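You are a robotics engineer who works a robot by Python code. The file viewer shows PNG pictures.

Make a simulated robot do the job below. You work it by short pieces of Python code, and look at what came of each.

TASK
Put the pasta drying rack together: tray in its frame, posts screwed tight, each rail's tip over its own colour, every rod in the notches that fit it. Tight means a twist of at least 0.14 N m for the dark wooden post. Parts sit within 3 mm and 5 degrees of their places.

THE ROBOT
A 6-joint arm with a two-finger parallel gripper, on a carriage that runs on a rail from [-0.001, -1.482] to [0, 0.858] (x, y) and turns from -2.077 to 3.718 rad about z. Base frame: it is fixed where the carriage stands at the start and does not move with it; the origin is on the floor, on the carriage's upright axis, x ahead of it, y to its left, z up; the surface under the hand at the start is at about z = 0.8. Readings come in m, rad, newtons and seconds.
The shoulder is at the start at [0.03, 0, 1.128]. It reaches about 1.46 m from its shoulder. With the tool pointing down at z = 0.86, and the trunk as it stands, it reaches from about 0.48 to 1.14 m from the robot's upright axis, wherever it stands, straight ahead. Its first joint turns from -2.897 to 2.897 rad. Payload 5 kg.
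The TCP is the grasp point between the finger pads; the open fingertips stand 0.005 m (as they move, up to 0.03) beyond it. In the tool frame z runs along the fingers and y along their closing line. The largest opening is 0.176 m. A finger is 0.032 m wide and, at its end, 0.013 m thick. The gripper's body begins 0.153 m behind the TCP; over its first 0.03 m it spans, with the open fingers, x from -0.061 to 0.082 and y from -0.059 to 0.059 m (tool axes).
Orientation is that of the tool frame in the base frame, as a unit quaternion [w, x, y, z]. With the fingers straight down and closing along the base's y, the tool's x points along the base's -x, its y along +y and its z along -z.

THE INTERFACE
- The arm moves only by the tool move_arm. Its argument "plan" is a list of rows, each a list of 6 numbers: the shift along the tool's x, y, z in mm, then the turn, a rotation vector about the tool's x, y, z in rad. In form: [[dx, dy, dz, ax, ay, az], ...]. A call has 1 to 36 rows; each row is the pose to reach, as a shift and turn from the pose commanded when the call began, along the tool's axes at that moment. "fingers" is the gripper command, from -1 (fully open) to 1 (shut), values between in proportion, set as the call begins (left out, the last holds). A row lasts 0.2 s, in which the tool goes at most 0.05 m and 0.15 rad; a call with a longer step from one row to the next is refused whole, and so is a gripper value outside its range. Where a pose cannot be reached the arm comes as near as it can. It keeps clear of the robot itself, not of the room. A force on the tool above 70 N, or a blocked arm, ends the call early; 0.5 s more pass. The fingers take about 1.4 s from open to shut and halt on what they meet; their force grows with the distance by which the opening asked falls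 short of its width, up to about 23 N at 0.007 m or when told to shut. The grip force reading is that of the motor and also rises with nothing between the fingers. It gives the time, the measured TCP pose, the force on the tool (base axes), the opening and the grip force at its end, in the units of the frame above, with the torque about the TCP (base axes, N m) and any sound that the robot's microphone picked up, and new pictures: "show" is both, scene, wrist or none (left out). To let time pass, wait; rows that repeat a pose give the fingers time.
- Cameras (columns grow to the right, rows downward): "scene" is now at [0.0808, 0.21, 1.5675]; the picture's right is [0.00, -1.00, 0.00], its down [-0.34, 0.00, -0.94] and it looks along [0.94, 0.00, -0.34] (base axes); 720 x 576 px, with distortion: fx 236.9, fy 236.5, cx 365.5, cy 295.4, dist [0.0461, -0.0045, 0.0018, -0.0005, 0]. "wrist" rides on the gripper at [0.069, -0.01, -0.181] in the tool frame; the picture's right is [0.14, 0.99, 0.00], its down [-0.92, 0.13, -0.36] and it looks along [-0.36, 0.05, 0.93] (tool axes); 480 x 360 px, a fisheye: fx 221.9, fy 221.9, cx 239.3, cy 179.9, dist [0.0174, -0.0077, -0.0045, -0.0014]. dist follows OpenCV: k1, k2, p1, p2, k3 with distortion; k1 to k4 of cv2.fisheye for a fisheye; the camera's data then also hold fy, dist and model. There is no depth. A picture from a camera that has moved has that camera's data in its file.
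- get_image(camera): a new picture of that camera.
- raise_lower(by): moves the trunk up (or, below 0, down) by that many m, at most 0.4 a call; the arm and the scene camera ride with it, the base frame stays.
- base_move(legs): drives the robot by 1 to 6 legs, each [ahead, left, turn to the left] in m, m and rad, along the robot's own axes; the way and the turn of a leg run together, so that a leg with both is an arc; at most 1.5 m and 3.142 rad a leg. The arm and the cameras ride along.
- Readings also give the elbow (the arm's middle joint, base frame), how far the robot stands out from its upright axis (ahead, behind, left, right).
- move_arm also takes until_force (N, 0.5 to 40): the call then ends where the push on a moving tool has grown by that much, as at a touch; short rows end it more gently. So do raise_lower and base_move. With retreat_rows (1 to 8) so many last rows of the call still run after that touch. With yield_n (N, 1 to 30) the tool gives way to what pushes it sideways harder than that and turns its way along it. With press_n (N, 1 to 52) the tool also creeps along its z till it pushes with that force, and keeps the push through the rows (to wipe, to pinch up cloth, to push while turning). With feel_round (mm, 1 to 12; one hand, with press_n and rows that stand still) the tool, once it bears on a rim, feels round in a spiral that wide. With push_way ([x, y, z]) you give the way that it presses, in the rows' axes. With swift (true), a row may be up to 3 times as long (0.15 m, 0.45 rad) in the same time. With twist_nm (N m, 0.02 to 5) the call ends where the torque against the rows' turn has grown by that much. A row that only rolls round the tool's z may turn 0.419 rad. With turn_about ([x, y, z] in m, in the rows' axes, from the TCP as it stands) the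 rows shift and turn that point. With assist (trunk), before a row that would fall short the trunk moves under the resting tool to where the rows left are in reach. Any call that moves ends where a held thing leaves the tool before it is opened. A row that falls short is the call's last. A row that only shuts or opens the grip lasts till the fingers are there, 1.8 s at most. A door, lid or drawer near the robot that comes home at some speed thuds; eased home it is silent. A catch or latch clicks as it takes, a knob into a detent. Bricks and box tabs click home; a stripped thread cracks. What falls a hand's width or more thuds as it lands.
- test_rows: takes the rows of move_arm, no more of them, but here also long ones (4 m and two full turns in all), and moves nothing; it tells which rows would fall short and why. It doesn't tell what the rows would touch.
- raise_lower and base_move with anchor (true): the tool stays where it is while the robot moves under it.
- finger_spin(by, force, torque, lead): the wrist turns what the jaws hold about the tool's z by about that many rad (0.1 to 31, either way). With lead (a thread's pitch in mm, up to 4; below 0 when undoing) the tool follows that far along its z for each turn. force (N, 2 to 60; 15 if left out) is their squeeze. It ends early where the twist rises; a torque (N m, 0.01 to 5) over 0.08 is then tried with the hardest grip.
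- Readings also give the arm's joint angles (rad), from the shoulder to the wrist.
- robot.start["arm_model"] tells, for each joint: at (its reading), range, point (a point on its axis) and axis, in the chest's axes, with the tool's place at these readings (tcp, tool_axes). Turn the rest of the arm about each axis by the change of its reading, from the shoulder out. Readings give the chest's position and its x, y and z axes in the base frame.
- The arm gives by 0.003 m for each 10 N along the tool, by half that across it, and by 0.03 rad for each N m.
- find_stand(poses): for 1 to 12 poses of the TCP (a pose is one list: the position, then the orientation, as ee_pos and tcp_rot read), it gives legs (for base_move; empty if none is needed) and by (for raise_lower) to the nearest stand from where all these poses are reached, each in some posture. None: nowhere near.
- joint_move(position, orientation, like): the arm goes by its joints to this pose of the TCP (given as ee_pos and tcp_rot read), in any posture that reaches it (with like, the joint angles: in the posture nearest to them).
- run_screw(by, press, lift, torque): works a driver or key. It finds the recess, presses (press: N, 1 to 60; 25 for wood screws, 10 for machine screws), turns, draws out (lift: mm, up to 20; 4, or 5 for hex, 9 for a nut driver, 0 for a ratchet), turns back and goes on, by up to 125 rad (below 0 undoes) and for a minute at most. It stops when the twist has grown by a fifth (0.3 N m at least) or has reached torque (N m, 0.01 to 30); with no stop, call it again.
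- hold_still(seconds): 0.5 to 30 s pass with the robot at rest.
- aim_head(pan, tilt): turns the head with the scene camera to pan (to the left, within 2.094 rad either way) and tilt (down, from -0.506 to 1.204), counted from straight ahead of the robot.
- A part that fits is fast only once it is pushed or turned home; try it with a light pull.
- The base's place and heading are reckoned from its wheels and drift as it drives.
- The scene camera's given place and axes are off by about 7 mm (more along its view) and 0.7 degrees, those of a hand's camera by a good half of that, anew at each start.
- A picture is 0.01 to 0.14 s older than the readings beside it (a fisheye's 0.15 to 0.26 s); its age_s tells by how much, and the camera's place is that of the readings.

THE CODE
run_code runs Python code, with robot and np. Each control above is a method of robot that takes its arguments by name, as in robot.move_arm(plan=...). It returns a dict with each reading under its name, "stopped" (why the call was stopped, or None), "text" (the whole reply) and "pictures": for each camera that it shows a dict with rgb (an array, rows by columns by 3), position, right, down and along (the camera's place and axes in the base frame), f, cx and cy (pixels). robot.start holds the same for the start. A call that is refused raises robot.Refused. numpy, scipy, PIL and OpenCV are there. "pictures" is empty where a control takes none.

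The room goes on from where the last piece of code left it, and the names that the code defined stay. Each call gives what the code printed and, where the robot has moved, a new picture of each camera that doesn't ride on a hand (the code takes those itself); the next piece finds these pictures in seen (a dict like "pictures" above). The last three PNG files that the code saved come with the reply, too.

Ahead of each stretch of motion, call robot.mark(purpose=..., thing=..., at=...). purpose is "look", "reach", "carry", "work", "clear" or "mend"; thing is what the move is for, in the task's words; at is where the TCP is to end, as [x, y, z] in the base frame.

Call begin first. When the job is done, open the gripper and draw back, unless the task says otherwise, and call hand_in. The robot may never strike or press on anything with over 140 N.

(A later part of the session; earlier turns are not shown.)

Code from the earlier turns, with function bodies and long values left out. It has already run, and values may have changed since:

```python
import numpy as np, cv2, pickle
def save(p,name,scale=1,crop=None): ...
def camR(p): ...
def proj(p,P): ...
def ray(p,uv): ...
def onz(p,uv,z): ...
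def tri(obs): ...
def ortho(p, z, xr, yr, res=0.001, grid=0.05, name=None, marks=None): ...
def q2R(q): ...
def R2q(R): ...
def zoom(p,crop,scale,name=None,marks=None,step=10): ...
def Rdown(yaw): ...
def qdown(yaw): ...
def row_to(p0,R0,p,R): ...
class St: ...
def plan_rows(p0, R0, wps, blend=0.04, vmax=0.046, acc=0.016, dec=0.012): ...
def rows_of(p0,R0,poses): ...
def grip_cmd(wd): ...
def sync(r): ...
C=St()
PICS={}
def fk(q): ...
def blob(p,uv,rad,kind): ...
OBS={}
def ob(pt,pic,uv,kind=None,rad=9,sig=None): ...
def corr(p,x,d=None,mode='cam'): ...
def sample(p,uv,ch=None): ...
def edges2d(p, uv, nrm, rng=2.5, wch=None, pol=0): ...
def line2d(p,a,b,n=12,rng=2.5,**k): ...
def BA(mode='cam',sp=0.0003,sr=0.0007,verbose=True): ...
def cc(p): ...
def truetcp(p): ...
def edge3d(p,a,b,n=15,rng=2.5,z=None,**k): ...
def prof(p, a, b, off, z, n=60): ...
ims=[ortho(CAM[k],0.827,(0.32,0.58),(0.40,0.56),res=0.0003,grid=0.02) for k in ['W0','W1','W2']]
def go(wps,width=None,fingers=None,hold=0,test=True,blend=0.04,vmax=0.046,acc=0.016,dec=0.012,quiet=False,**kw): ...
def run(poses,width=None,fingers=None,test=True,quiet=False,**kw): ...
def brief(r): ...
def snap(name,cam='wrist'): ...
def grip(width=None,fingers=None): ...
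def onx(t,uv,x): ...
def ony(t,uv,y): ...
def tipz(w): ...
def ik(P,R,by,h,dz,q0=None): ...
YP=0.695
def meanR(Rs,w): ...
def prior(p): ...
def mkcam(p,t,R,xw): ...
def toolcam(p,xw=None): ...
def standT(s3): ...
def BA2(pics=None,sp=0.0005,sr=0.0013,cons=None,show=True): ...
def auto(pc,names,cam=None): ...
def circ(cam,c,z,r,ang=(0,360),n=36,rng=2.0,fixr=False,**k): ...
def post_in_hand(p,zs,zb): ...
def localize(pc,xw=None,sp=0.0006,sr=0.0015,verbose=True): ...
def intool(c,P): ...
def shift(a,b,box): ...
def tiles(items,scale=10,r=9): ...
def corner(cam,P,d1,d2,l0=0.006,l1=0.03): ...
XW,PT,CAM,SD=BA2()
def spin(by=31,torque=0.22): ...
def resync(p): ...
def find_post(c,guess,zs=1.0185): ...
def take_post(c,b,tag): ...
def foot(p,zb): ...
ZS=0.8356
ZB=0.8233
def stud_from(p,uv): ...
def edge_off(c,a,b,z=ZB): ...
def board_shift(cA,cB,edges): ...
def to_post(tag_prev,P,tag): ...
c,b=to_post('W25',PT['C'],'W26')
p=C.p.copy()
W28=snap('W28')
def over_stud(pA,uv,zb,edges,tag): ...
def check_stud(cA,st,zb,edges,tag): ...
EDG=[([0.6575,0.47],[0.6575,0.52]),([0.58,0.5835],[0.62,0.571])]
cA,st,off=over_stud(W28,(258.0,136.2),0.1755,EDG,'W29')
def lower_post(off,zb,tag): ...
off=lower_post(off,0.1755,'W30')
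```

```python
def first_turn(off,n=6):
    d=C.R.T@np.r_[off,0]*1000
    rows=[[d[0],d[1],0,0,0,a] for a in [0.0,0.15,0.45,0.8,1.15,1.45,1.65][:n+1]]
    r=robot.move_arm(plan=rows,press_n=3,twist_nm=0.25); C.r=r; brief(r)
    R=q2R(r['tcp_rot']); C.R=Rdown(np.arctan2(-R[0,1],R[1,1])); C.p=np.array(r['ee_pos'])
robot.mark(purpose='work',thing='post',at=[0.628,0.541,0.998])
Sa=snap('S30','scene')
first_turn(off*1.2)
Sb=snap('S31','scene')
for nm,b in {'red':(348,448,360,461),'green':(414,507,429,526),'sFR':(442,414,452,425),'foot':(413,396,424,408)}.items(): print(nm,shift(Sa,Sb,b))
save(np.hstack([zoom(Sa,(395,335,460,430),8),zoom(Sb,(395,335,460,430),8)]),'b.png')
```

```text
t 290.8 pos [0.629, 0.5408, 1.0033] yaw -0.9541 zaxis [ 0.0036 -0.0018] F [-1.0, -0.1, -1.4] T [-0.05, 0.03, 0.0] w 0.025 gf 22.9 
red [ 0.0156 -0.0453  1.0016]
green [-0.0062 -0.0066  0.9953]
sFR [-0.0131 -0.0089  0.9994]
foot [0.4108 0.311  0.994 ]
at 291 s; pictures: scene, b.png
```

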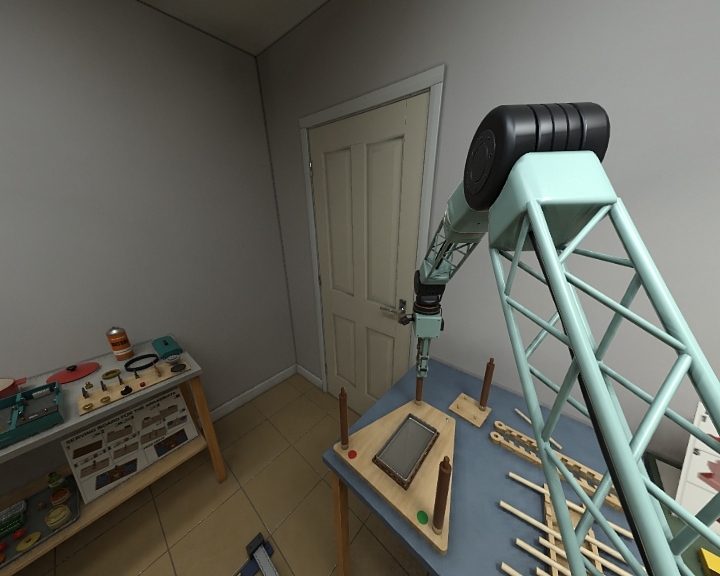

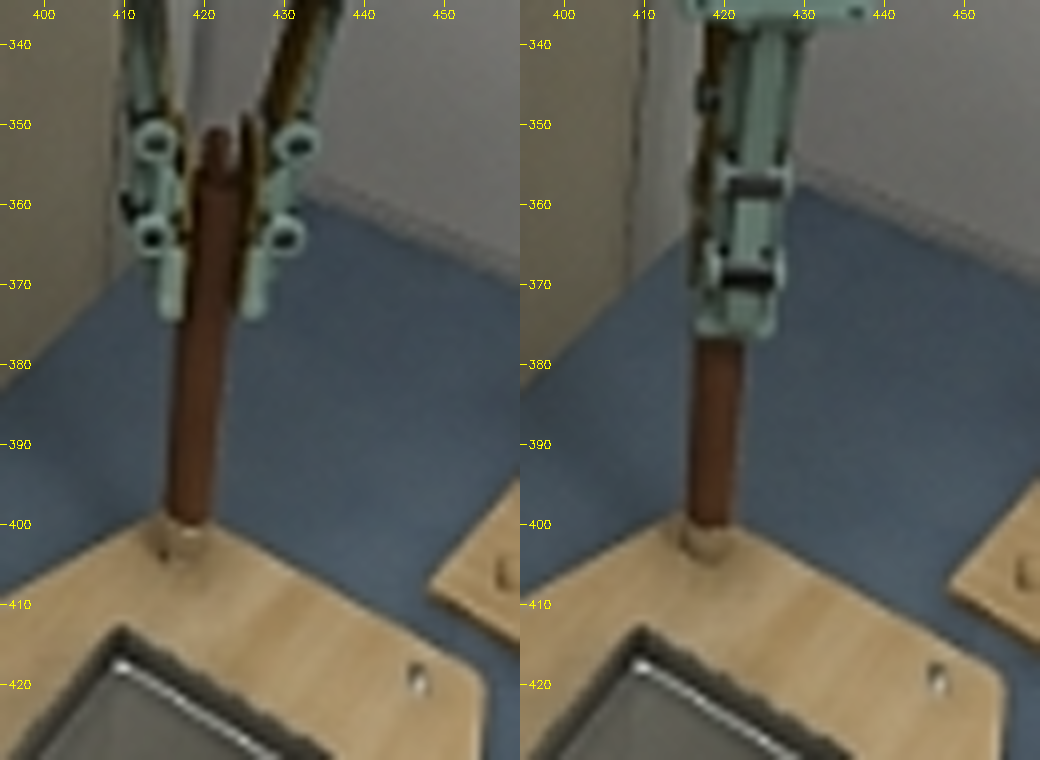

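```python
p=C.p.copy()
r=run([(p+[0,0,-0.0015*k],C.R) for k in range(1,7)],until_force=3)
assert 0.998<r['ee_pos'][2]<1.0035
def screw(tag):
    tot=0
    for i in range(2):
        r=spin(); tot+=r['fingers rolled']
        if r['stopped']: break
    print('total',tot); return snap(tag)
W32=screw('W32'); Sb=snap('S32','scene')
for nm,b in {'red':(348,448,360,461),'green':(414,507,429,526),'sFR':(442,414,452,425),'foot':(413,396,424,408)}.items(): print(nm,shift(Sa,Sb,b))
save(W32,'a.png',2)
```

```text
6 rows t 291.9 pos [0.6285, 0.54, 1.0022] yaw -0.9559 zaxis [-0.0017  0.0054] F [0.1, -1.6, -3.5] T [-0.05, 0.03, 0.02] w 0.025 gf 22.7 stopped
   > stopped in row 3: the force on the tool changed by as much as was asked; the commanded pose now lies on the row's line, as far along as the tool got
t 356.8 pos [0.629, 0.542, 0.9979] yaw -1.8430 zaxis [-0.0027 -0.0096] F [-0.4, 0.6, -0.1] T [-0.03, -0.01, 0.01] w 0.038 gf 0.1 
   > mean force: [0.1, 0.01, 0.05]
   > fingers rolled: 19.722
   > strokes: 7
[-0.014, 0.648, 0.0, 1.674, -0.007, 0.829, 2.562] None
t 395.4 pos [0.6291, 0.5422, 0.9979] yaw 1.0016 zaxis [-0.0008 -0.0027] F [1.3, 0.7, 0.3] T [0.01, -0.03, -0.02] w 0.038 gf 0.0 stopped
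   > mean force: [-0.04, -0.14, 0.03]
   > fingers rolled: 5.009
   > strokes: 5
   > stopped: the twist at the wrist rose to the torque asked for
[-0.012, 0.648, 0.0, 1.676, -0.002, 0.824, -0.286] the twist at the wrist rose to the torque asked for
total 24.731
red [-0.197   0.1669  1.0052]
green [ 0.0112 -0.1077  0.9968]
sFR [-0.6249 -0.4148  0.9958]
foot [0.3723 1.3399 0.9612]
at 395 s; pictures: scene, a.png
```

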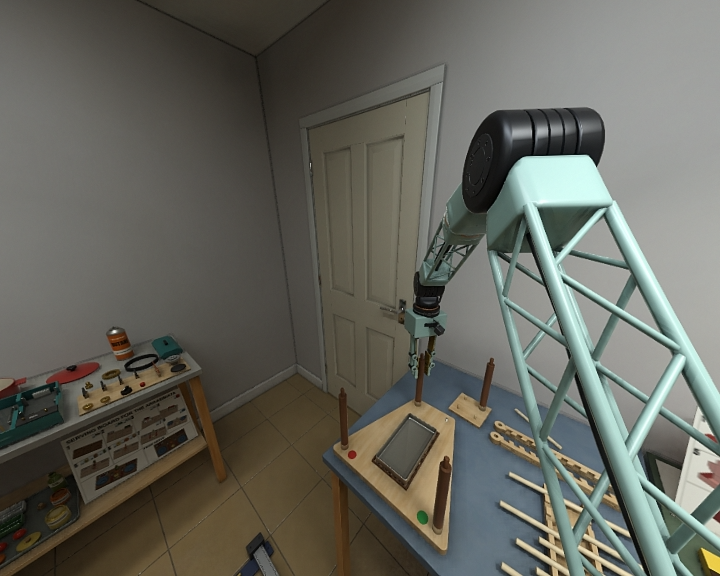

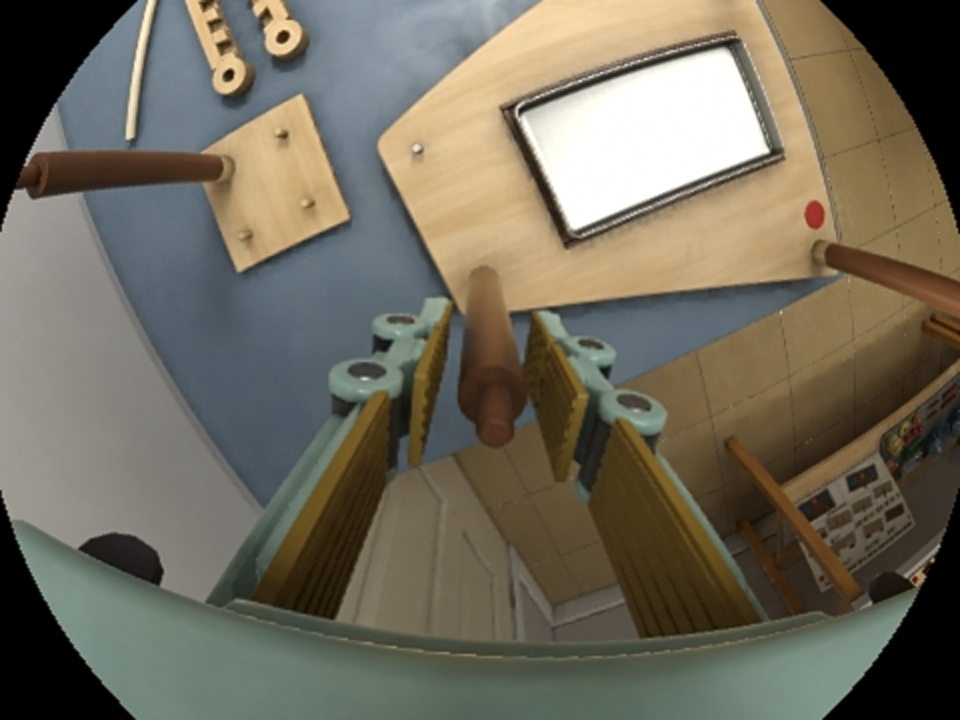

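```python
c,b=to_post('W32',[0.7912,0.3476],'W33')
assert np.linalg.norm(b-[0.7912,0.3476])<0.004
C.R=c['TR'].copy()
take_post(c,b,'W34'); zpick=C.r['ee_pos'][2]
robot.mark(purpose='carry',thing='post',at=[0.631,0.425,1.004])
p=C.p.copy()
r=go([(p+[0,0,0.06],YP),([0.685,0.398,1.045],YP),([0.652,0.414,1.026],YP)],blend=[0.025,0.03],acc=0.008,hold=1)
W35=snap('W35'); save(W35,'a.png',2); zoom(W35,(205,100,305,180),10,'b.png'); print(foot(W35,0.1765))
```

```text
resync [0.6285 0.5425 0.9981] [-0.0007 -0.0032 -1.    ]
13 rows t 398.2 pos [0.7899, 0.3495, 1.0878] yaw 0.6960 zaxis [-0.0044  0.0005] F [0.6, -0.9, 0.8] T [0.08, 0.04, 0.0] w 0.0462 gf 0.0 
rh W33 [254.   68.9] [-0.71 -0.34]
gh W33 [232.1  88.5] [-0.46 -0.41]
W33 T [0.7906 0.3496 1.0883] true-cmd [-0.6408  1.991  -1.7233] [ 1.6809  2.886  -0.2641] cost 1.3
post (array([0.7909, 0.3463]), np.float64(0.012426226723648693), 48, np.float64(0.12842998803117708))
6 rows t 399.7 pos [0.7942, 0.346, 0.9856] yaw 0.6960 zaxis [-0.0019 -0.0007] F [-0.3, 0.6, -0.5] T [-0.01, 0.0, 0.02] w 0.0462 gf 0.0 
t 400.6 pos [0.7939, 0.3462, 0.9859] yaw 0.6960 zaxis [-0.0026  0.0012] F [-1.3, 0.4, 0.3] T [0.05, 0.03, -0.04] w 0.0249 gf 22.7 
   > mean force: [-0.41, 0.11, 0.15]
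shoulder (array([ 0.0001, -0.001 ]), np.float64(0.012127516311844765), 40, np.float64(0.24716984846843287)) 
pin (array([ 0.0005, -0.0014]), np.float64(0.005853286141543668), 24, np.float64(0.07585654414990312)) 
bottom (array([0.0008, 0.0028]), 0.012, 24, np.float64(0.14240772775197738))
11 rows t 403.1 pos [0.652, 0.4116, 1.0266] yaw 0.6960 zaxis [0. 0.] F [-1.1, -0.2, -0.9] T [0.04, -0.03, 0.0] w 0.0249 gf 22.7 
[-0.0001  0.0028]
at 403 s; pictures: scene, a.png, b.png
```

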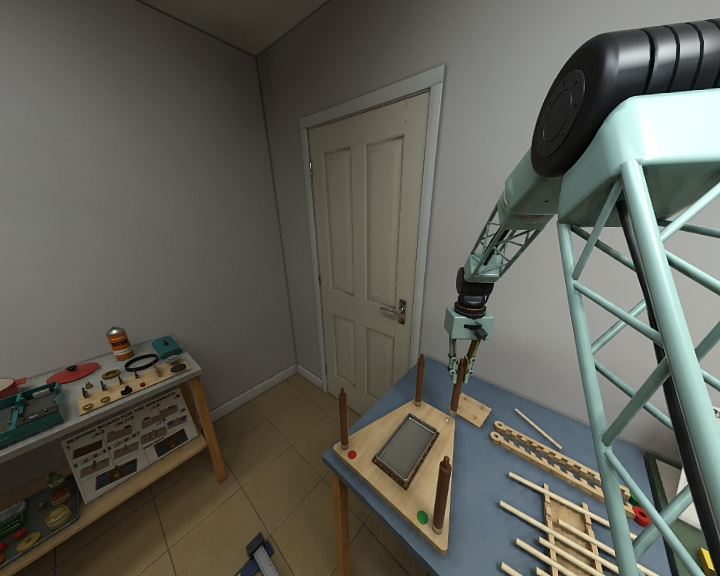

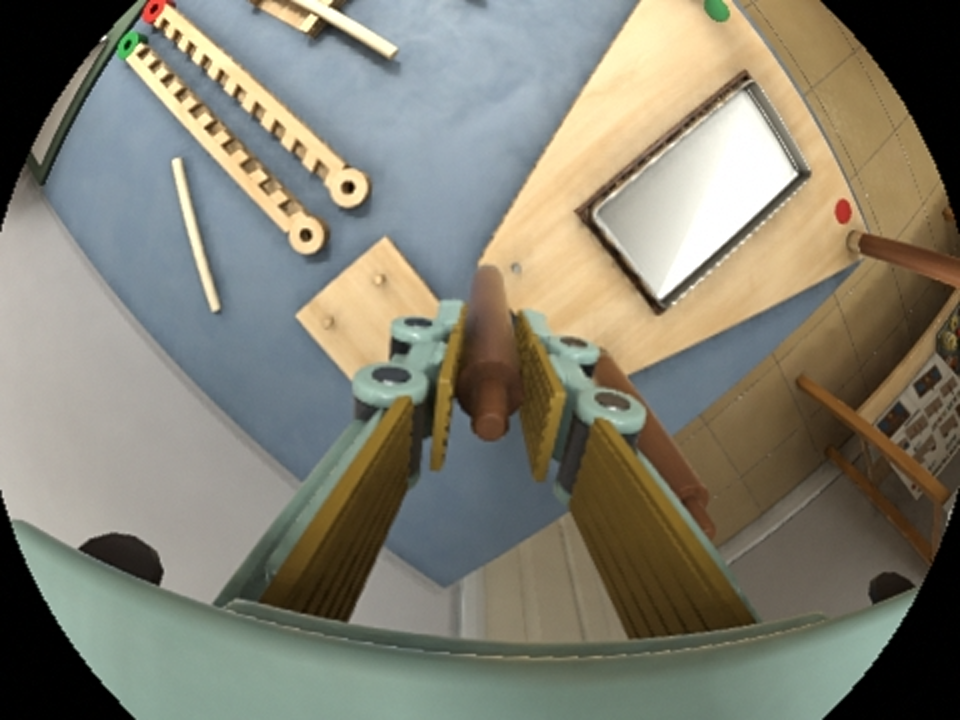

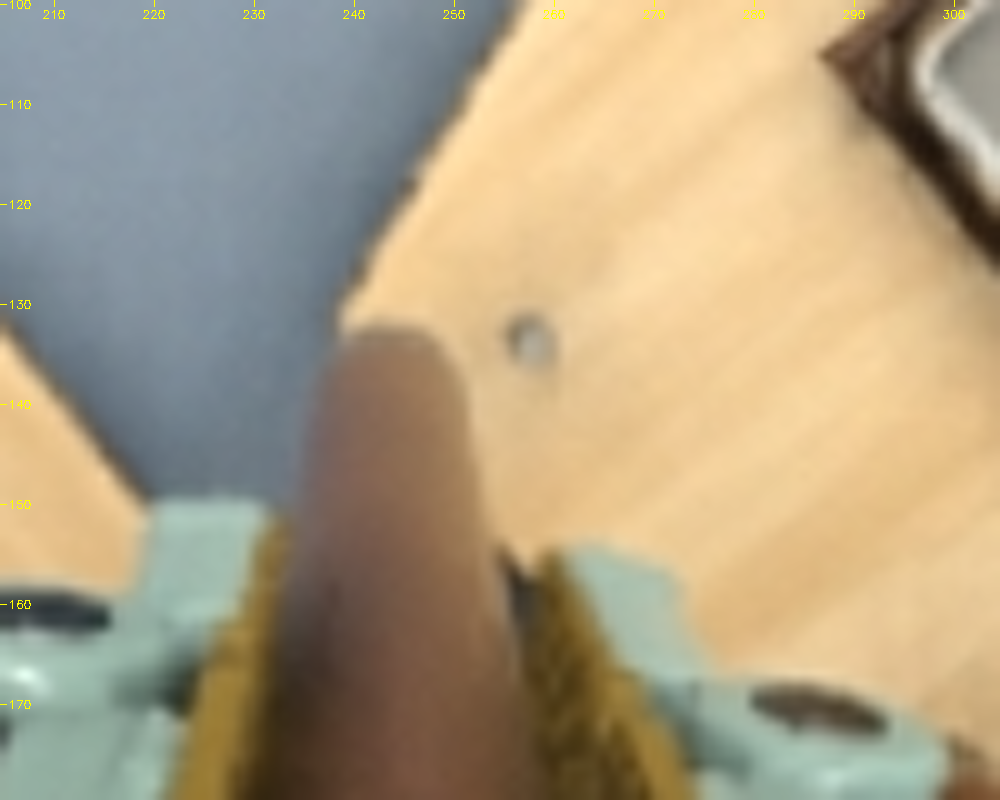

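```python
EDG=[([0.564,0.44],[0.564,0.50]),([0.575,0.379],[0.615,0.392])]
cA,st,off=over_stud(W35,(258.0,134.0),0.1785,EDG,'W36')
```

```text
stud [0.6268 0.4256 0.8356] foot [-0.0004  0.0028] [0.6499 0.4143 0.8488]
5 rows t 404.4 pos [0.6292, 0.4224, 1.0187] yaw 0.6960 zaxis [0. 0.] F [0.3, 0.2, -0.4] T [0.04, -0.05, 0.0] w 0.0249 gf 22.3 
  edge [6.24 5.37]
  edge [-0.77 -1.18]
shift [ 0.869  -0.1424] foot [-0.0003  0.0024] [0.6282 0.4245 0.8407] off [-0.5706  0.9099]
at 404 s; pictures: scene, a.png
```

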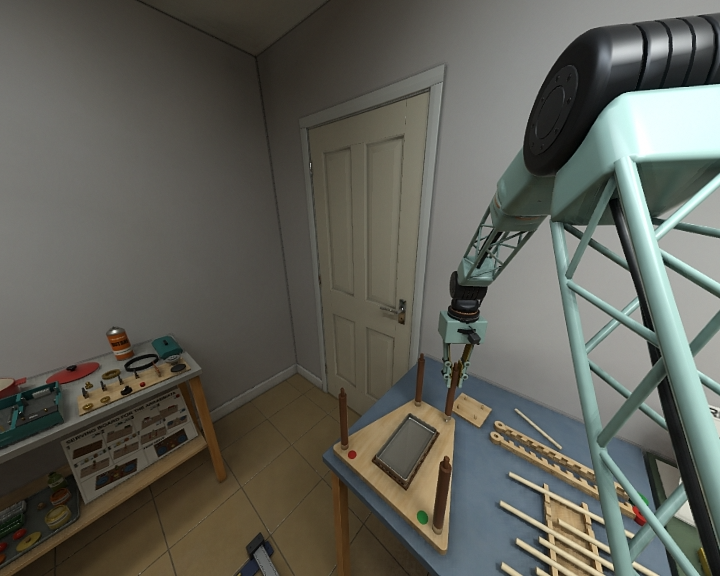

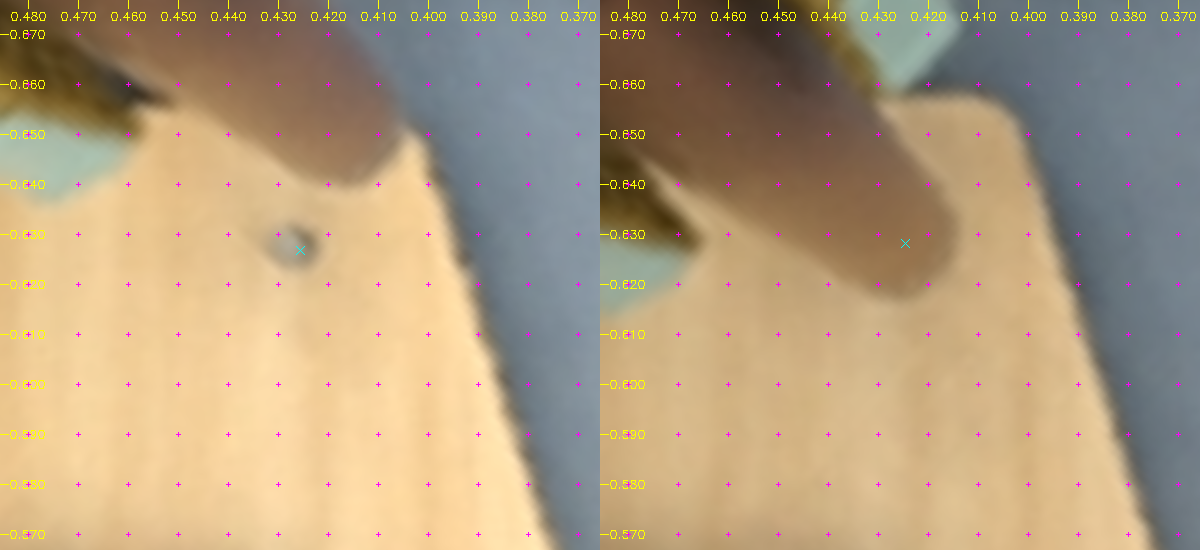

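```python
EDG=[([0.560,0.44],[0.560,0.50]),([0.575,0.379],[0.615,0.392])]
off=lower_post(np.array([0.0,0.0010]),0.1785,'W37'); print('rise since pick',C.r['ee_pos'][2]-zpick)
```

```text
10 rows t 406.1 pos [0.6295, 0.4235, 1.0127] yaw 0.6960 zaxis [0. 0.] F [0.3, -0.2, -0.9] T [0.01, -0.02, -0.01] w 0.0249 gf 22.4 stopped
   > stopped in row 6: the force on the tool changed by as much as was asked; the commanded pose now lies on the row's line, as far along as the tool got
  edge [3.24 0.95]
  edge [-0.77 -1.65]
shift [ 2.2844 -0.1765] foot [-0.0002  0.0024] [0.6285 0.4258 0.834 ] off [ 0.554  -0.3966]
rise since pick 0.026799999999999935
at 406 s; pictures: scene, a.png
```

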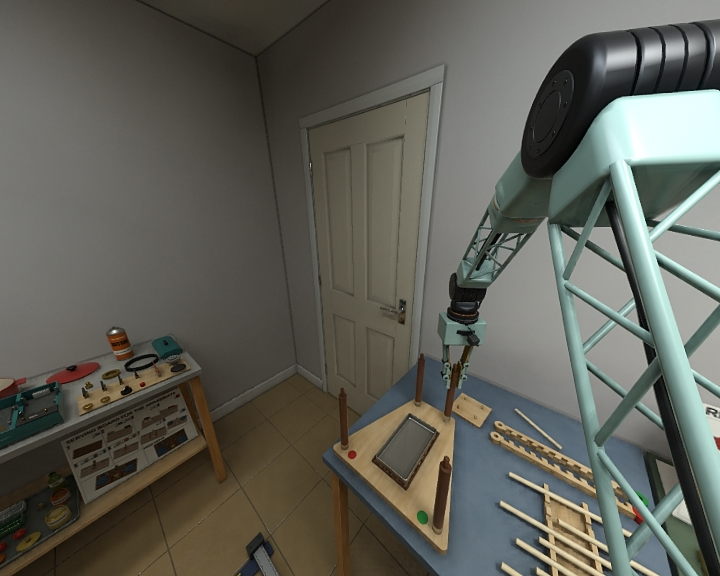

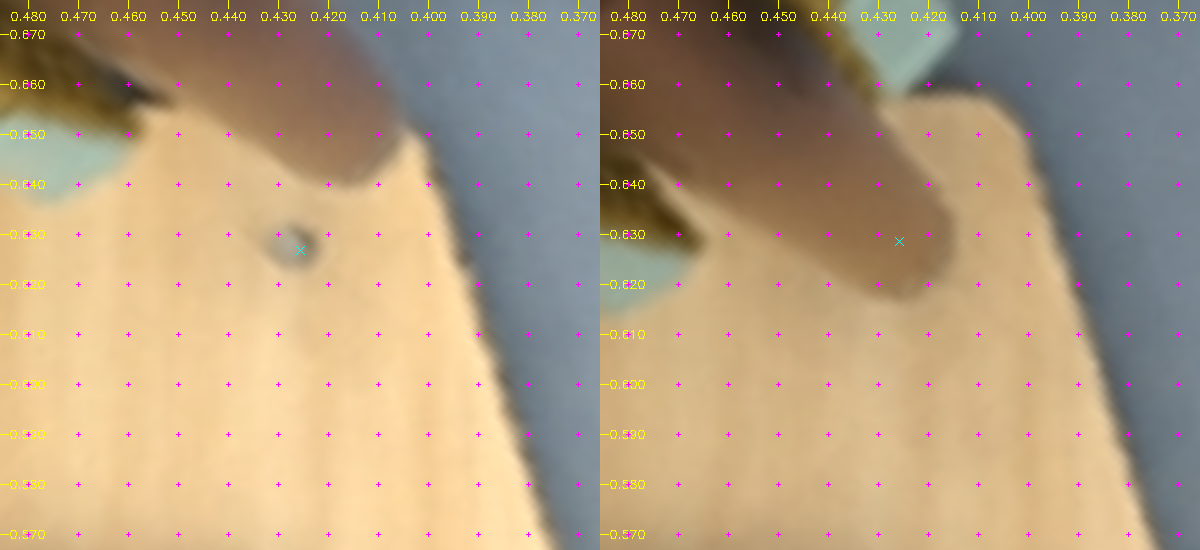

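```python
robot.mark(purpose='work',thing='post',at=[0.6285,0.425,1.001])
Sa=snap('S37','scene')
d=C.R.T@np.array([-1.1,1.6,0])
rows=[[d[0]*k,d[1]*k,0,0,0,a] for k,a in zip([0,0.4,0.8,1,1,1,1,1],[0.05,0.2,0.45,0.8,1.15,1.5,1.8,2.0])]
r=robot.move_arm(plan=rows,press_n=3,twist_nm=0.25); C.r=r; brief(r)
R=q2R(r['tcp_rot']); C.R=Rdown(np.arctan2(-R[0,1],R[1,1])); C.p=np.array(r['ee_pos'])
print('rise since pick',C.r['ee_pos'][2]-zpick)
Sb=snap('S38','scene')
for nm,b in {'red':(348,448,360,461),'green':(414,507,429,526),'FL':(413,396,424,408),'foot':(441,410,453,424)}.items(): print(nm,shift(Sa,Sb,b))
```

```text
t 408.6 pos [0.6295, 0.4256, 1.0055] yaw -1.3026 zaxis [ 0.0004 -0.0028] F [0.4, -0.9, 3.3] T [-0.06, 0.01, 0.03] w 0.0249 gf 22.3 
rise since pick 0.019600000000000062
red [-0.0551  0.027   1.0028]
green [-0.1749  0.1945  0.998 ]
FL [0.1763 0.1621 1.0081]
foot [0.0538 0.8514 0.9979]
at 409 s; pictures: scene
```

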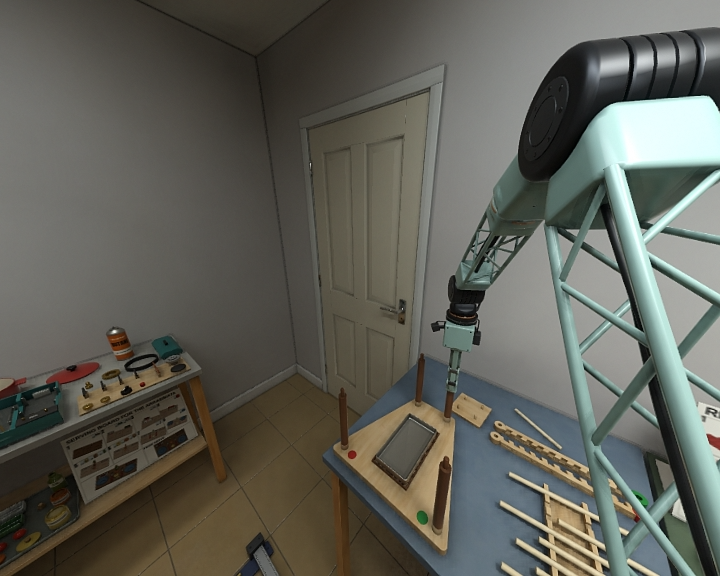

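```python
W39=screw('W39'); Sb=snap('S39','scene'); print('rise since pick',C.r['ee_pos'][2]-zpick)
for nm,b in {'red':(348,448,360,461),'green':(414,507,429,526),'FL':(413,396,424,408),'foot':(441,410,453,424)}.items(): print(nm,shift(Sa,Sb,b))
save(W39,'a.png',2)
```

```text
t 474.5 pos [0.6283, 0.4242, 1.0007] yaw -2.0055 zaxis [-0.0038  0.0023] F [0.3, 1.0, -0.9] T [0.03, 0.02, 0.0] w 0.0379 gf 0.0 
   > mean force: [-0.19, -0.04, -0.02]
   > fingers rolled: 19.548
   > strokes: 7
[0.112, 0.559, 0.0, 1.852, 0.003, 0.733, 2.59] None
t 505.3 pos [0.6289, 0.4257, 0.9999] yaw 0.2829 zaxis [0. 0.] F [0.2, 0.2, 0.3] T [-0.03, -0.02, 0.01] w 0.0379 gf 0.0 stopped
   > mean force: [0.02, 0.19, -0.06]
   > fingers rolled: 4.555
   > strokes: 4
   > stopped: the twist at the wrist rose to the torque asked for
[0.112, 0.56, 0.0, 1.854, 0.002, 0.728, 0.305] the twist at the wrist rose to the torque asked for
total 24.102999999999998
rise since pick 0.014000000000000012
red [-0.0054 -0.0178  0.9984]
green [-0.1572  0.2304  1.0008]
FL [0.2508 0.1352 1.0059]
foot [0.256  0.5943 1.0305]
at 505 s; pictures: scene, a.png
```

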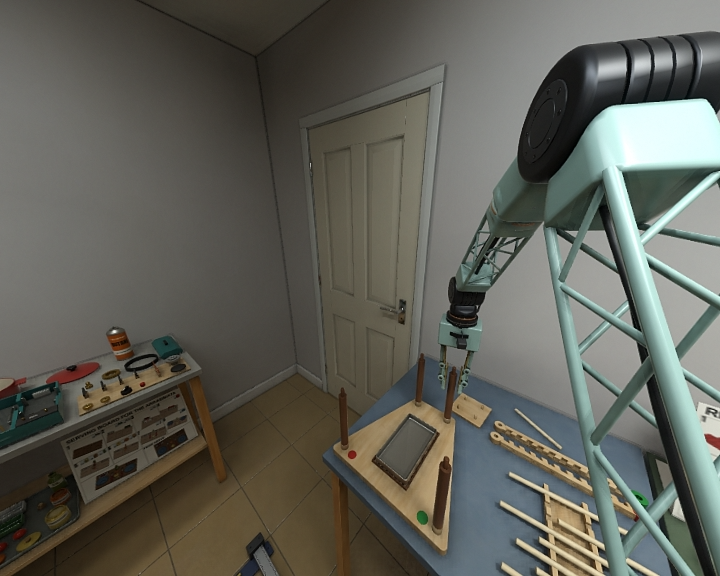

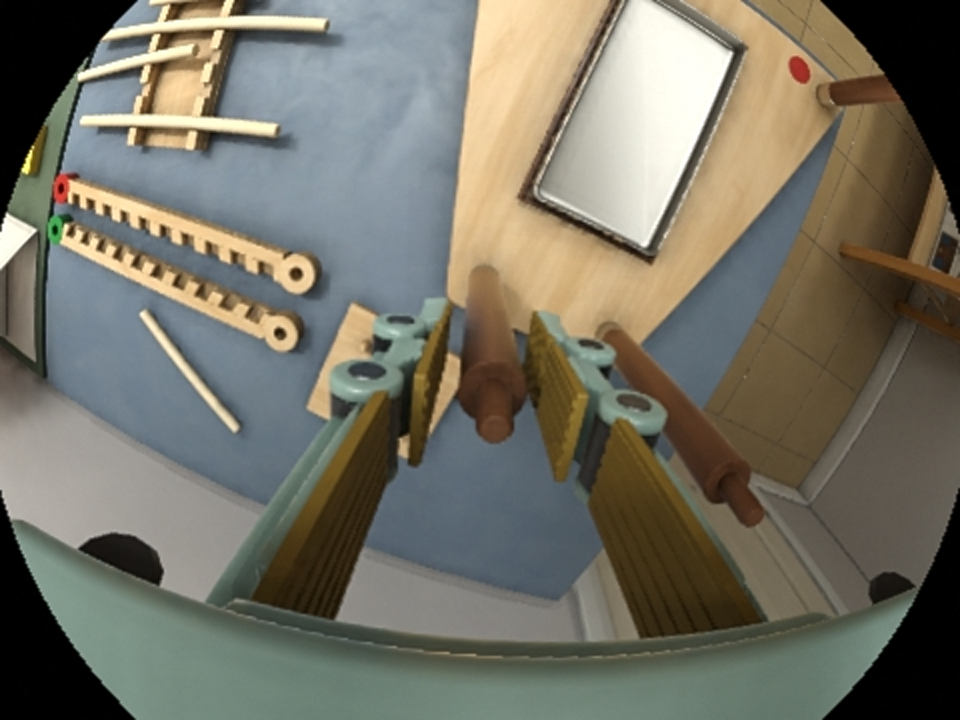

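```python
auto('W35',['rh','gh']); localize('W35'); auto('W39',['rh','gh']); localize('W39')
for k in ['W20','W35']: auto(k,['rt','gt']); 
ims=[ortho(CAM[k],0.8177,(0.665,0.775),(-0.085,0.305),res=0.0003,grid=0.02,marks=[PT[n] for n in ['rh','gh','rt','gt']]) for k in ['W20','W35','W26']]
save(np.vstack(ims),'a.png')
```

```text
rh W35 [172.6  94. ] [ 1.1  -0.73]
gh W35 [151.4 117.7] [ 1.07 -0.67]
W35 T [0.6532 0.4116 1.0275] true-cmd [ 1.1627 -2.3847  1.5015] [-0.8858 -0.4125  0.8755] cost 2.8
rh W39 [147.3 136.3] [0.28 0.23]
gh W39 [139.2 166. ] [0.32 0.3 ]
W39 T [0.6292 0.4249 1.0003] true-cmd [ 0.2611 -0.8     0.4301] [-0.5836 -0.3387 -0.2742] cost 0.4
Traceback (most recent call last):
  File "code67", line 3, in <module>
    for k in ['W20','W35']: auto(k,['rt','gt']);
                            ~~~~^^^^^^^^^^^^^^^
  File "code31", line 67, in auto
    u,v=int(round(uv[0])),int(round(uv[1])); sub=f[v-2:v+3,u-2:u+3]; j=np.unravel_index(sub.argmax(),sub.shape); uv0=np.array([u-2+j[1],v-2+j[0]])
                                                                                        ~~~~~~~~~~^^
ValueError: attempt to get argmax of an empty sequence
at 505 s; pictures: none, as the robot has not moved
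```

```python
for k in list(OBS):
    if k[0] in('rt','gt') and k[1] in ('W20','W35'): del OBS[k]
ims=[ortho(CAM[k],0.8177,(0.665,0.775),(-0.085,0.305),res=0.0003,grid=0.02,marks=[PT[n] for n in ['rh','gh','rt','gt']]) for k in ['W33','W35','W39']]
save(np.vstack(ims),'a.png')
```

```text
at 505 s; pictures: a.png
```

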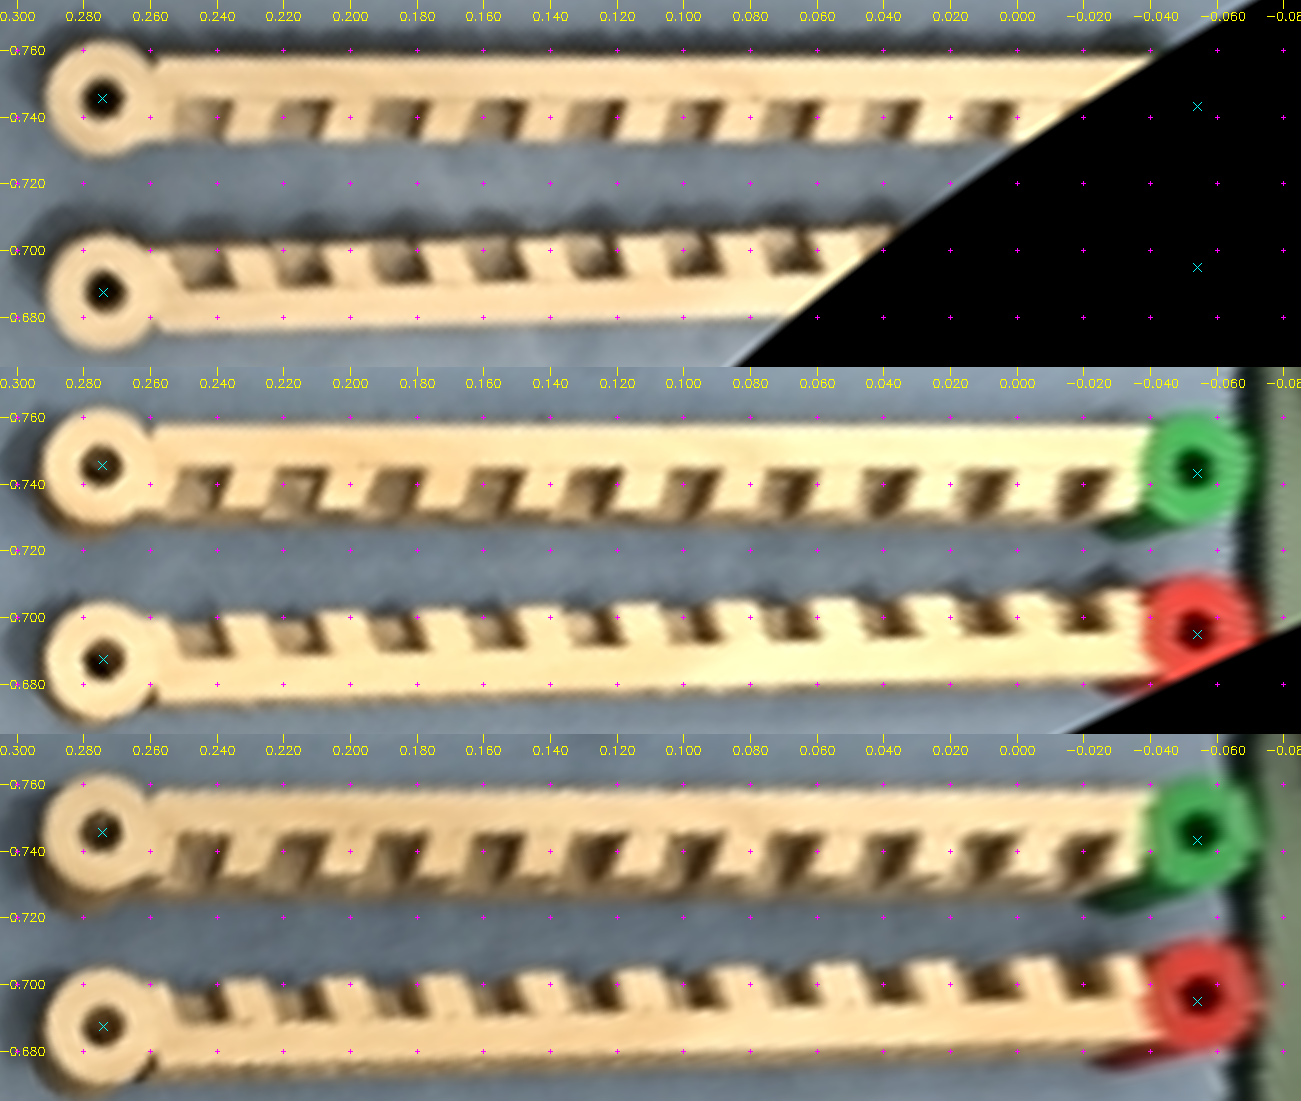

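```python
resync(W39)
robot.mark(purpose='reach',thing='red rail',at=[0.692,0.081,0.8335])
p=C.p.copy(); y0=np.arctan2(-C.R[0,1],C.R[1,1]); YR=np.pi/2+0.023
r=go([(np.r_[p[:2],1.135],y0),([0.66,0.27,1.11],1.0),([0.69,0.095,0.95],YR),([0.692,0.081,0.87],YR)],width=0.037,blend=[0.03,0.07,0.05],hold=1)
W40=snap('W40'); save(W40,'a.png',2)
```

```text
resync [0.6293 0.4253 1.0003] [ 0.0007 -0.0002 -1.    ]
19 rows t 509.4 pos [0.6908, 0.0802, 0.8689] yaw 1.5934 zaxis [-0.0029  0.0028] F [0.3, 0.1, 0.2] T [-0.02, 0.05, -0.01] w 0.0379 gf 0.0
at 509 s; pictures: scene, a.png
```

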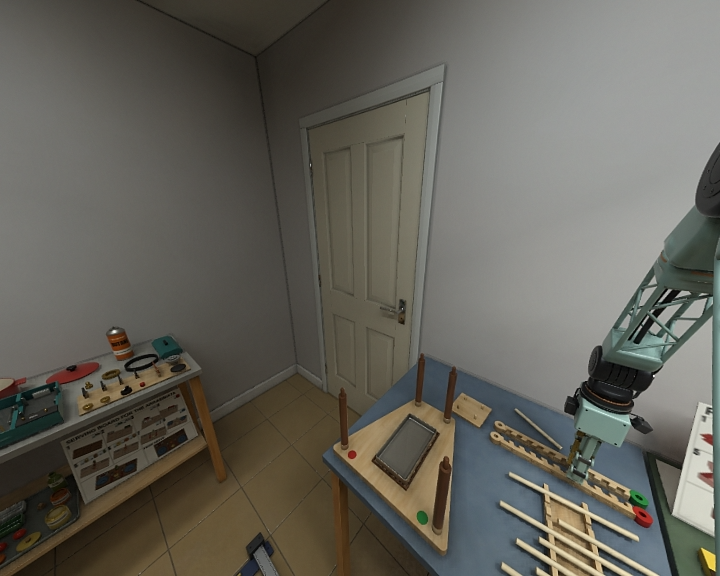

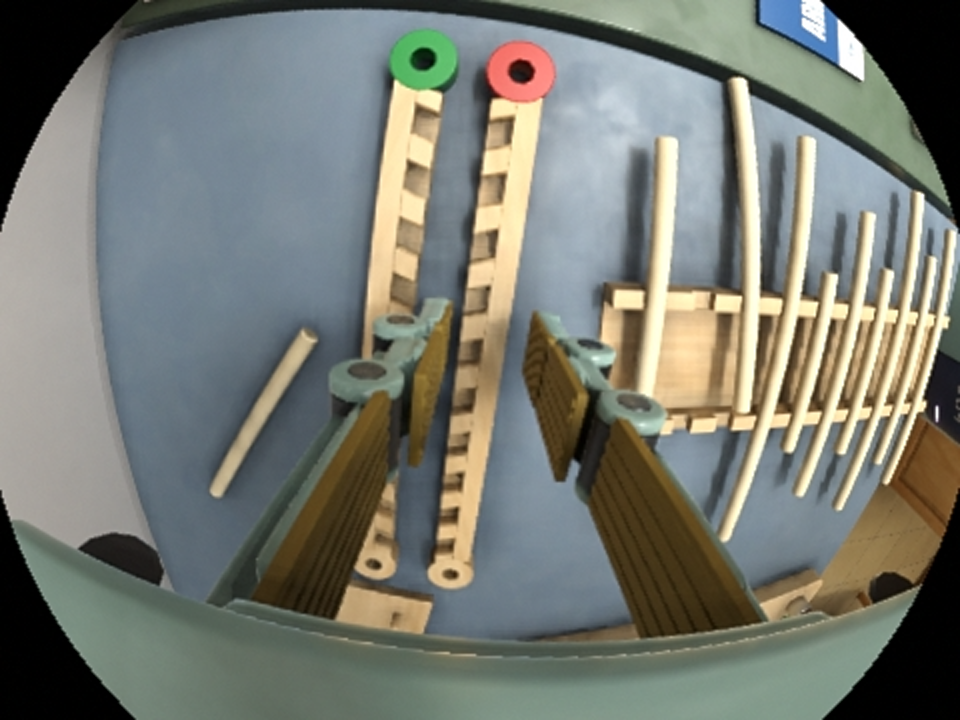

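```python
ob('rt','W40',(260.5,35.5),'dark',10,0.25); ob('gt','W40',(211.5,29.5),'dark',10,0.25); ob('rh','W40',(225,287),'dark',5,0.25); ob('gh','W40',(186.5,282),'dark',5,0.25)
ob('rt','W20',(121.5,2.5),sig=0.6); ob('gt','W20',(108,16.3),'dark',3,0.4); ob('rt','W35',(76.3,5.5),sig=0.5); ob('gt','W35',(63.7,22.3),'dark',3,0.4)
auto('W33',['rh','gh'])
# static landmarks only, settled pictures
import copy
KEEP=['W20','W26','W33','W35','W39','W40']
cs={k:mkcam(PICS[k],*prior(PICS[k]),XW) for k in KEEP}
for n in ['rh','gh','rt','gt']:
    X,e=tri([(cs[k],OBS[(n,k)][0]) for k in KEEP if (n,k) in OBS]); print(n,X,e)
c=cs['W40']; print(c['T'])
for n in ['rh','rt','gh','gt']: print(n,onz(c,OBS[(n,'W40')][0],0.818),circ(c,onz(c,OBS[(n,'W40')][0],0.818),0.818,0.0065,rng=2.5))
zoom(W40,(185,5,290,130),8,'a.png'); zoom(W40,(170,225,250,305),10,'b.png');
```

```text
rt W40 (260.5, 35.5) [260.2221  35.2715]
gt W40 (211.5, 29.5) [211.1678  29.0602]
rh W40 (225, 287) [224.9087 286.7759]
gh W40 (186.5, 282) [186.442  281.6988]
gt W20 (108, 16.3) [107.7771  15.7792]
gt W35 (63.7, 22.3) [63.3222 21.9293]
rh W33 [254.   68.9] [-0.71 -0.34]
gh W33 [232.1  88.5] [-0.46 -0.41]
rh [0.687  0.2742 0.8174] [array([ 0.06, -0.28]), array([ 0.22, -0.45]), array([0.85, 0.36]), array([-0.88,  0.71]), array([-0.05, -0.38]), array([-0.49, -0.52])]
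gh [0.7452 0.2749 0.8177] [array([ 0.06, -0.38]), array([ 0.31, -0.5 ]), array([0.74, 0.47]), array([-0.79,  0.72]), array([-0.04, -0.38]), array([-0.56, -0.5 ])]
rt [ 0.6989 -0.0534  0.8144] [array([ 1.63, -1.9 ]), array([-0.51,  0.54]), array([-4.01, -0.32])]
gt [ 0.7444 -0.0533  0.8175] [array([ 1.02, -0.39]), array([-0.7 ,  0.61]), array([-0.07, -0.8 ])]
[0.6909 0.0804 0.8692]
rh [0.6862 0.2746 0.818 ] (array([0.6865, 0.2746]), np.float64(0.005827975852686728), 36, np.float64(0.08728636282515125))
rt [ 0.6951 -0.0528  0.818 ] (array([ 0.6951, -0.0527]), np.float64(0.0065098760469041), 36, np.float64(0.05172487244017388))
gh [0.7443 0.2756 0.818 ] (array([0.7445, 0.2757]), np.float64(0.005953995688852278), 36, np.float64(0.09672700849708978))
gt [ 0.7441 -0.0523  0.818 ] (array([ 0.7442, -0.0523]), np.float64(0.006398224801863815), 36, np.float64(0.05672939857321452))
at 509 s; pictures: a.png, b.png
```

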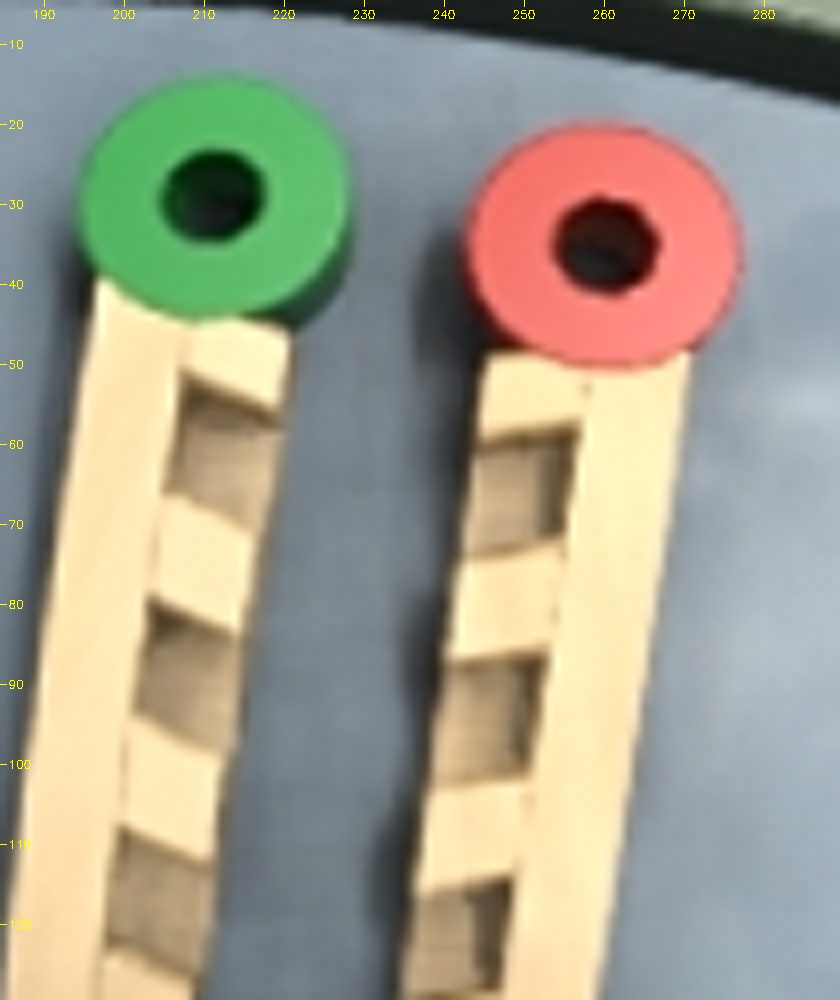

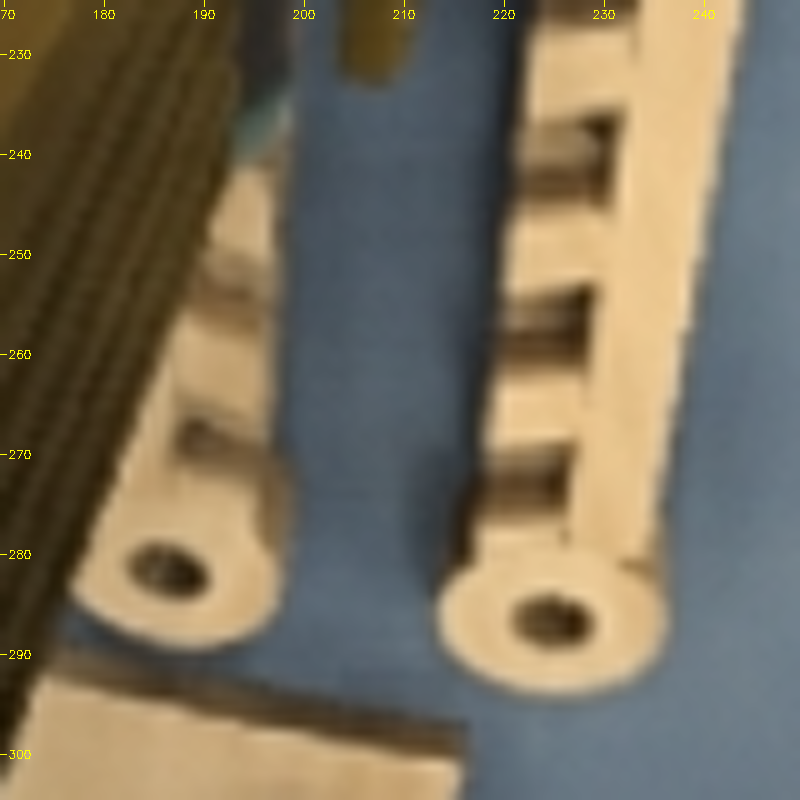

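```python
C.p=c['T'].copy(); C.R=c['TR'].copy(); YR=np.pi/2+0.027
r=go([([0.6915,0.081,0.835],YR)],dec=0.008)
r=grip(fingers=1); zpick=r['ee_pos'][2]
W41=snap('W41'); save(W41,'a.png',2)
def rail_in_hand(p,zt,g1=(0.134,0),g2=(-0.1935,0)):
    t=toolcam(p); out=[]
    for g in (g1,g2):
        uv=proj(t,[g[0],g[1],zt]); f=cv2.GaussianBlur(p['rgb'].astype(float).max(-1),(0,0),2 if g[0]>0 else 1.2); u,v=int(uv[0]),int(uv[1]); k=5
        sub=f[max(v-k,0):v+k+1,u-k:u+k+1]; j=np.unravel_index(sub.argmin(),sub.shape); g=onz(t,(u-k+j[1],max(v-k,0)+j[0]),zt)
        o=circ(t,g,zt,0.0063,rng=2.5); print('  hole',o); out.append(o[0])
    print('  spacing',np.linalg.norm(out[0]-out[1])); return out
hh=rail_in_hand(W41,0.835-0.818)
```

```text
4 rows t 510.5 pos [0.6947, 0.0816, 0.8356] yaw 1.5934 zaxis [-0.0029  0.0028] F [-0.3, 0.2, -0.6] T [0.0, 0.02, 0.02] w 0.0379 gf 0.1 
t 511.3 pos [0.6946, 0.0816, 0.8358] yaw 1.5934 zaxis [-0.0029  0.0028] F [-0.2, -0.5, -1.1] T [-0.07, -0.02, -0.02] w 0.0245 gf 22.4 
   > mean force: [-0.17, 0.07, 0.0]
  hole (array([ 0.1336, -0.0001]), np.float64(0.006533997714349334), 36, np.float64(0.0784656843439628))
  hole (array([-0.1935,  0.0006]), np.float64(0.006064281267485439), 36, np.float64(0.12825631846571364))
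  spacing 0.32712218548711697
at 511 s; pictures: scene, a.png
```

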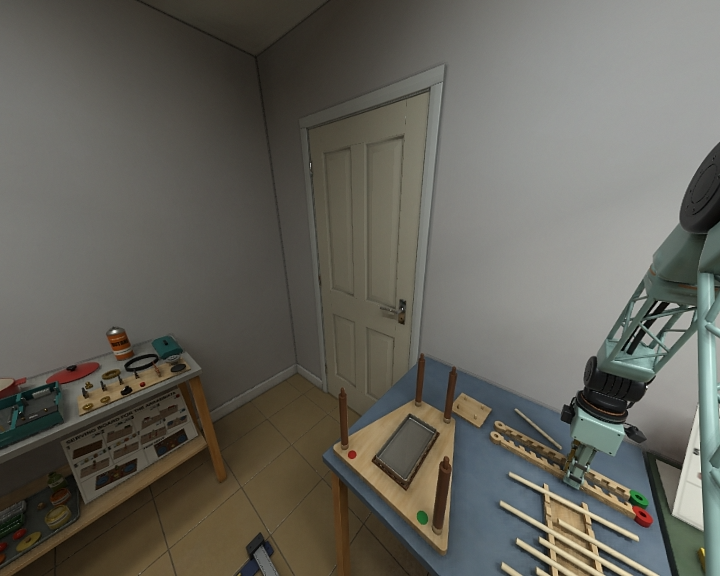

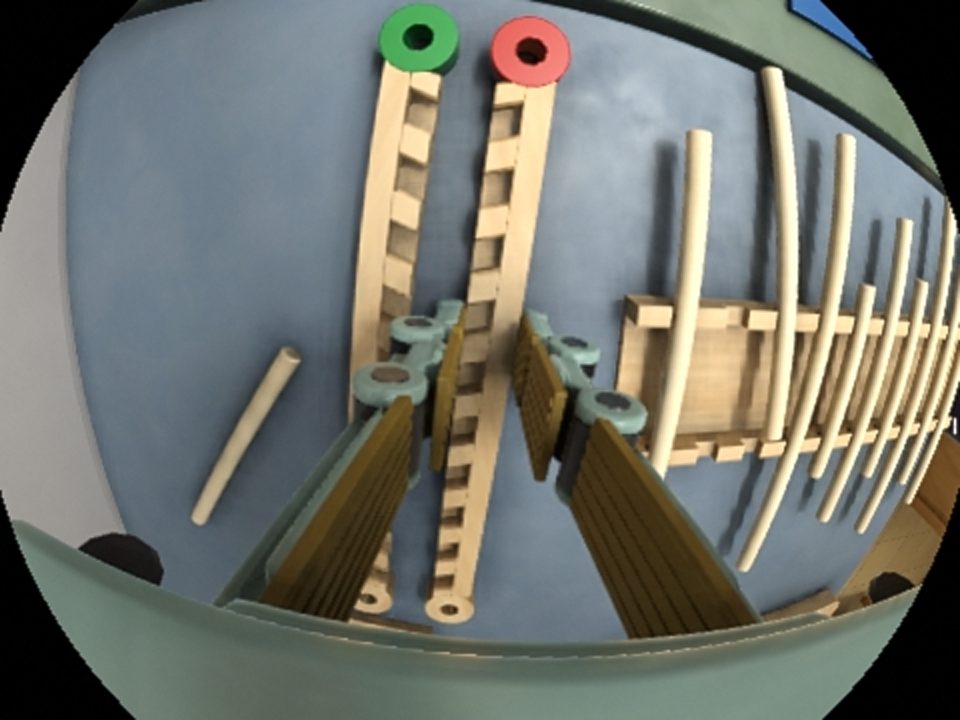

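```python
robot.mark(purpose='carry',thing='red rail',at=[0.443,0.598,1.069])
r=go([([0.6915,0.081,0.90],YR),([0.645,0.125,1.13],1.0),([0.475,0.50,1.13],-0.2),([0.434,0.568,1.106],-0.297)],blend=[0.03,0.06,0.04],acc=0.012,hold=1)
W42=snap('W42'); save(W42,'a.png',2); hh=rail_in_hand(W42,0.017)
save(np.hstack([zoom(W42,(235,0,335,100),6),zoom(W42,(195,250,295,350),6)]),'b.png')
```

```text
22 rows t 516.1 pos [0.4352, 0.5678, 1.1057] yaw -0.2931 zaxis [0.0003 0.002 ] F [-0.1, -0.2, -1.1] T [0.09, 0.02, -0.02] w 0.0245 gf 22.5 
  hole (array([ 0.134 , -0.0001]), np.float64(0.006093302848467663), 34, np.float64(0.21603567147888755))
  hole (array([-0.1939,  0.0004]), np.float64(0.006059194415841214), 36, np.float64(0.16975790963434179))
  spacing 0.32787249834662596
at 516 s; pictures: scene, a.png, b.png
```

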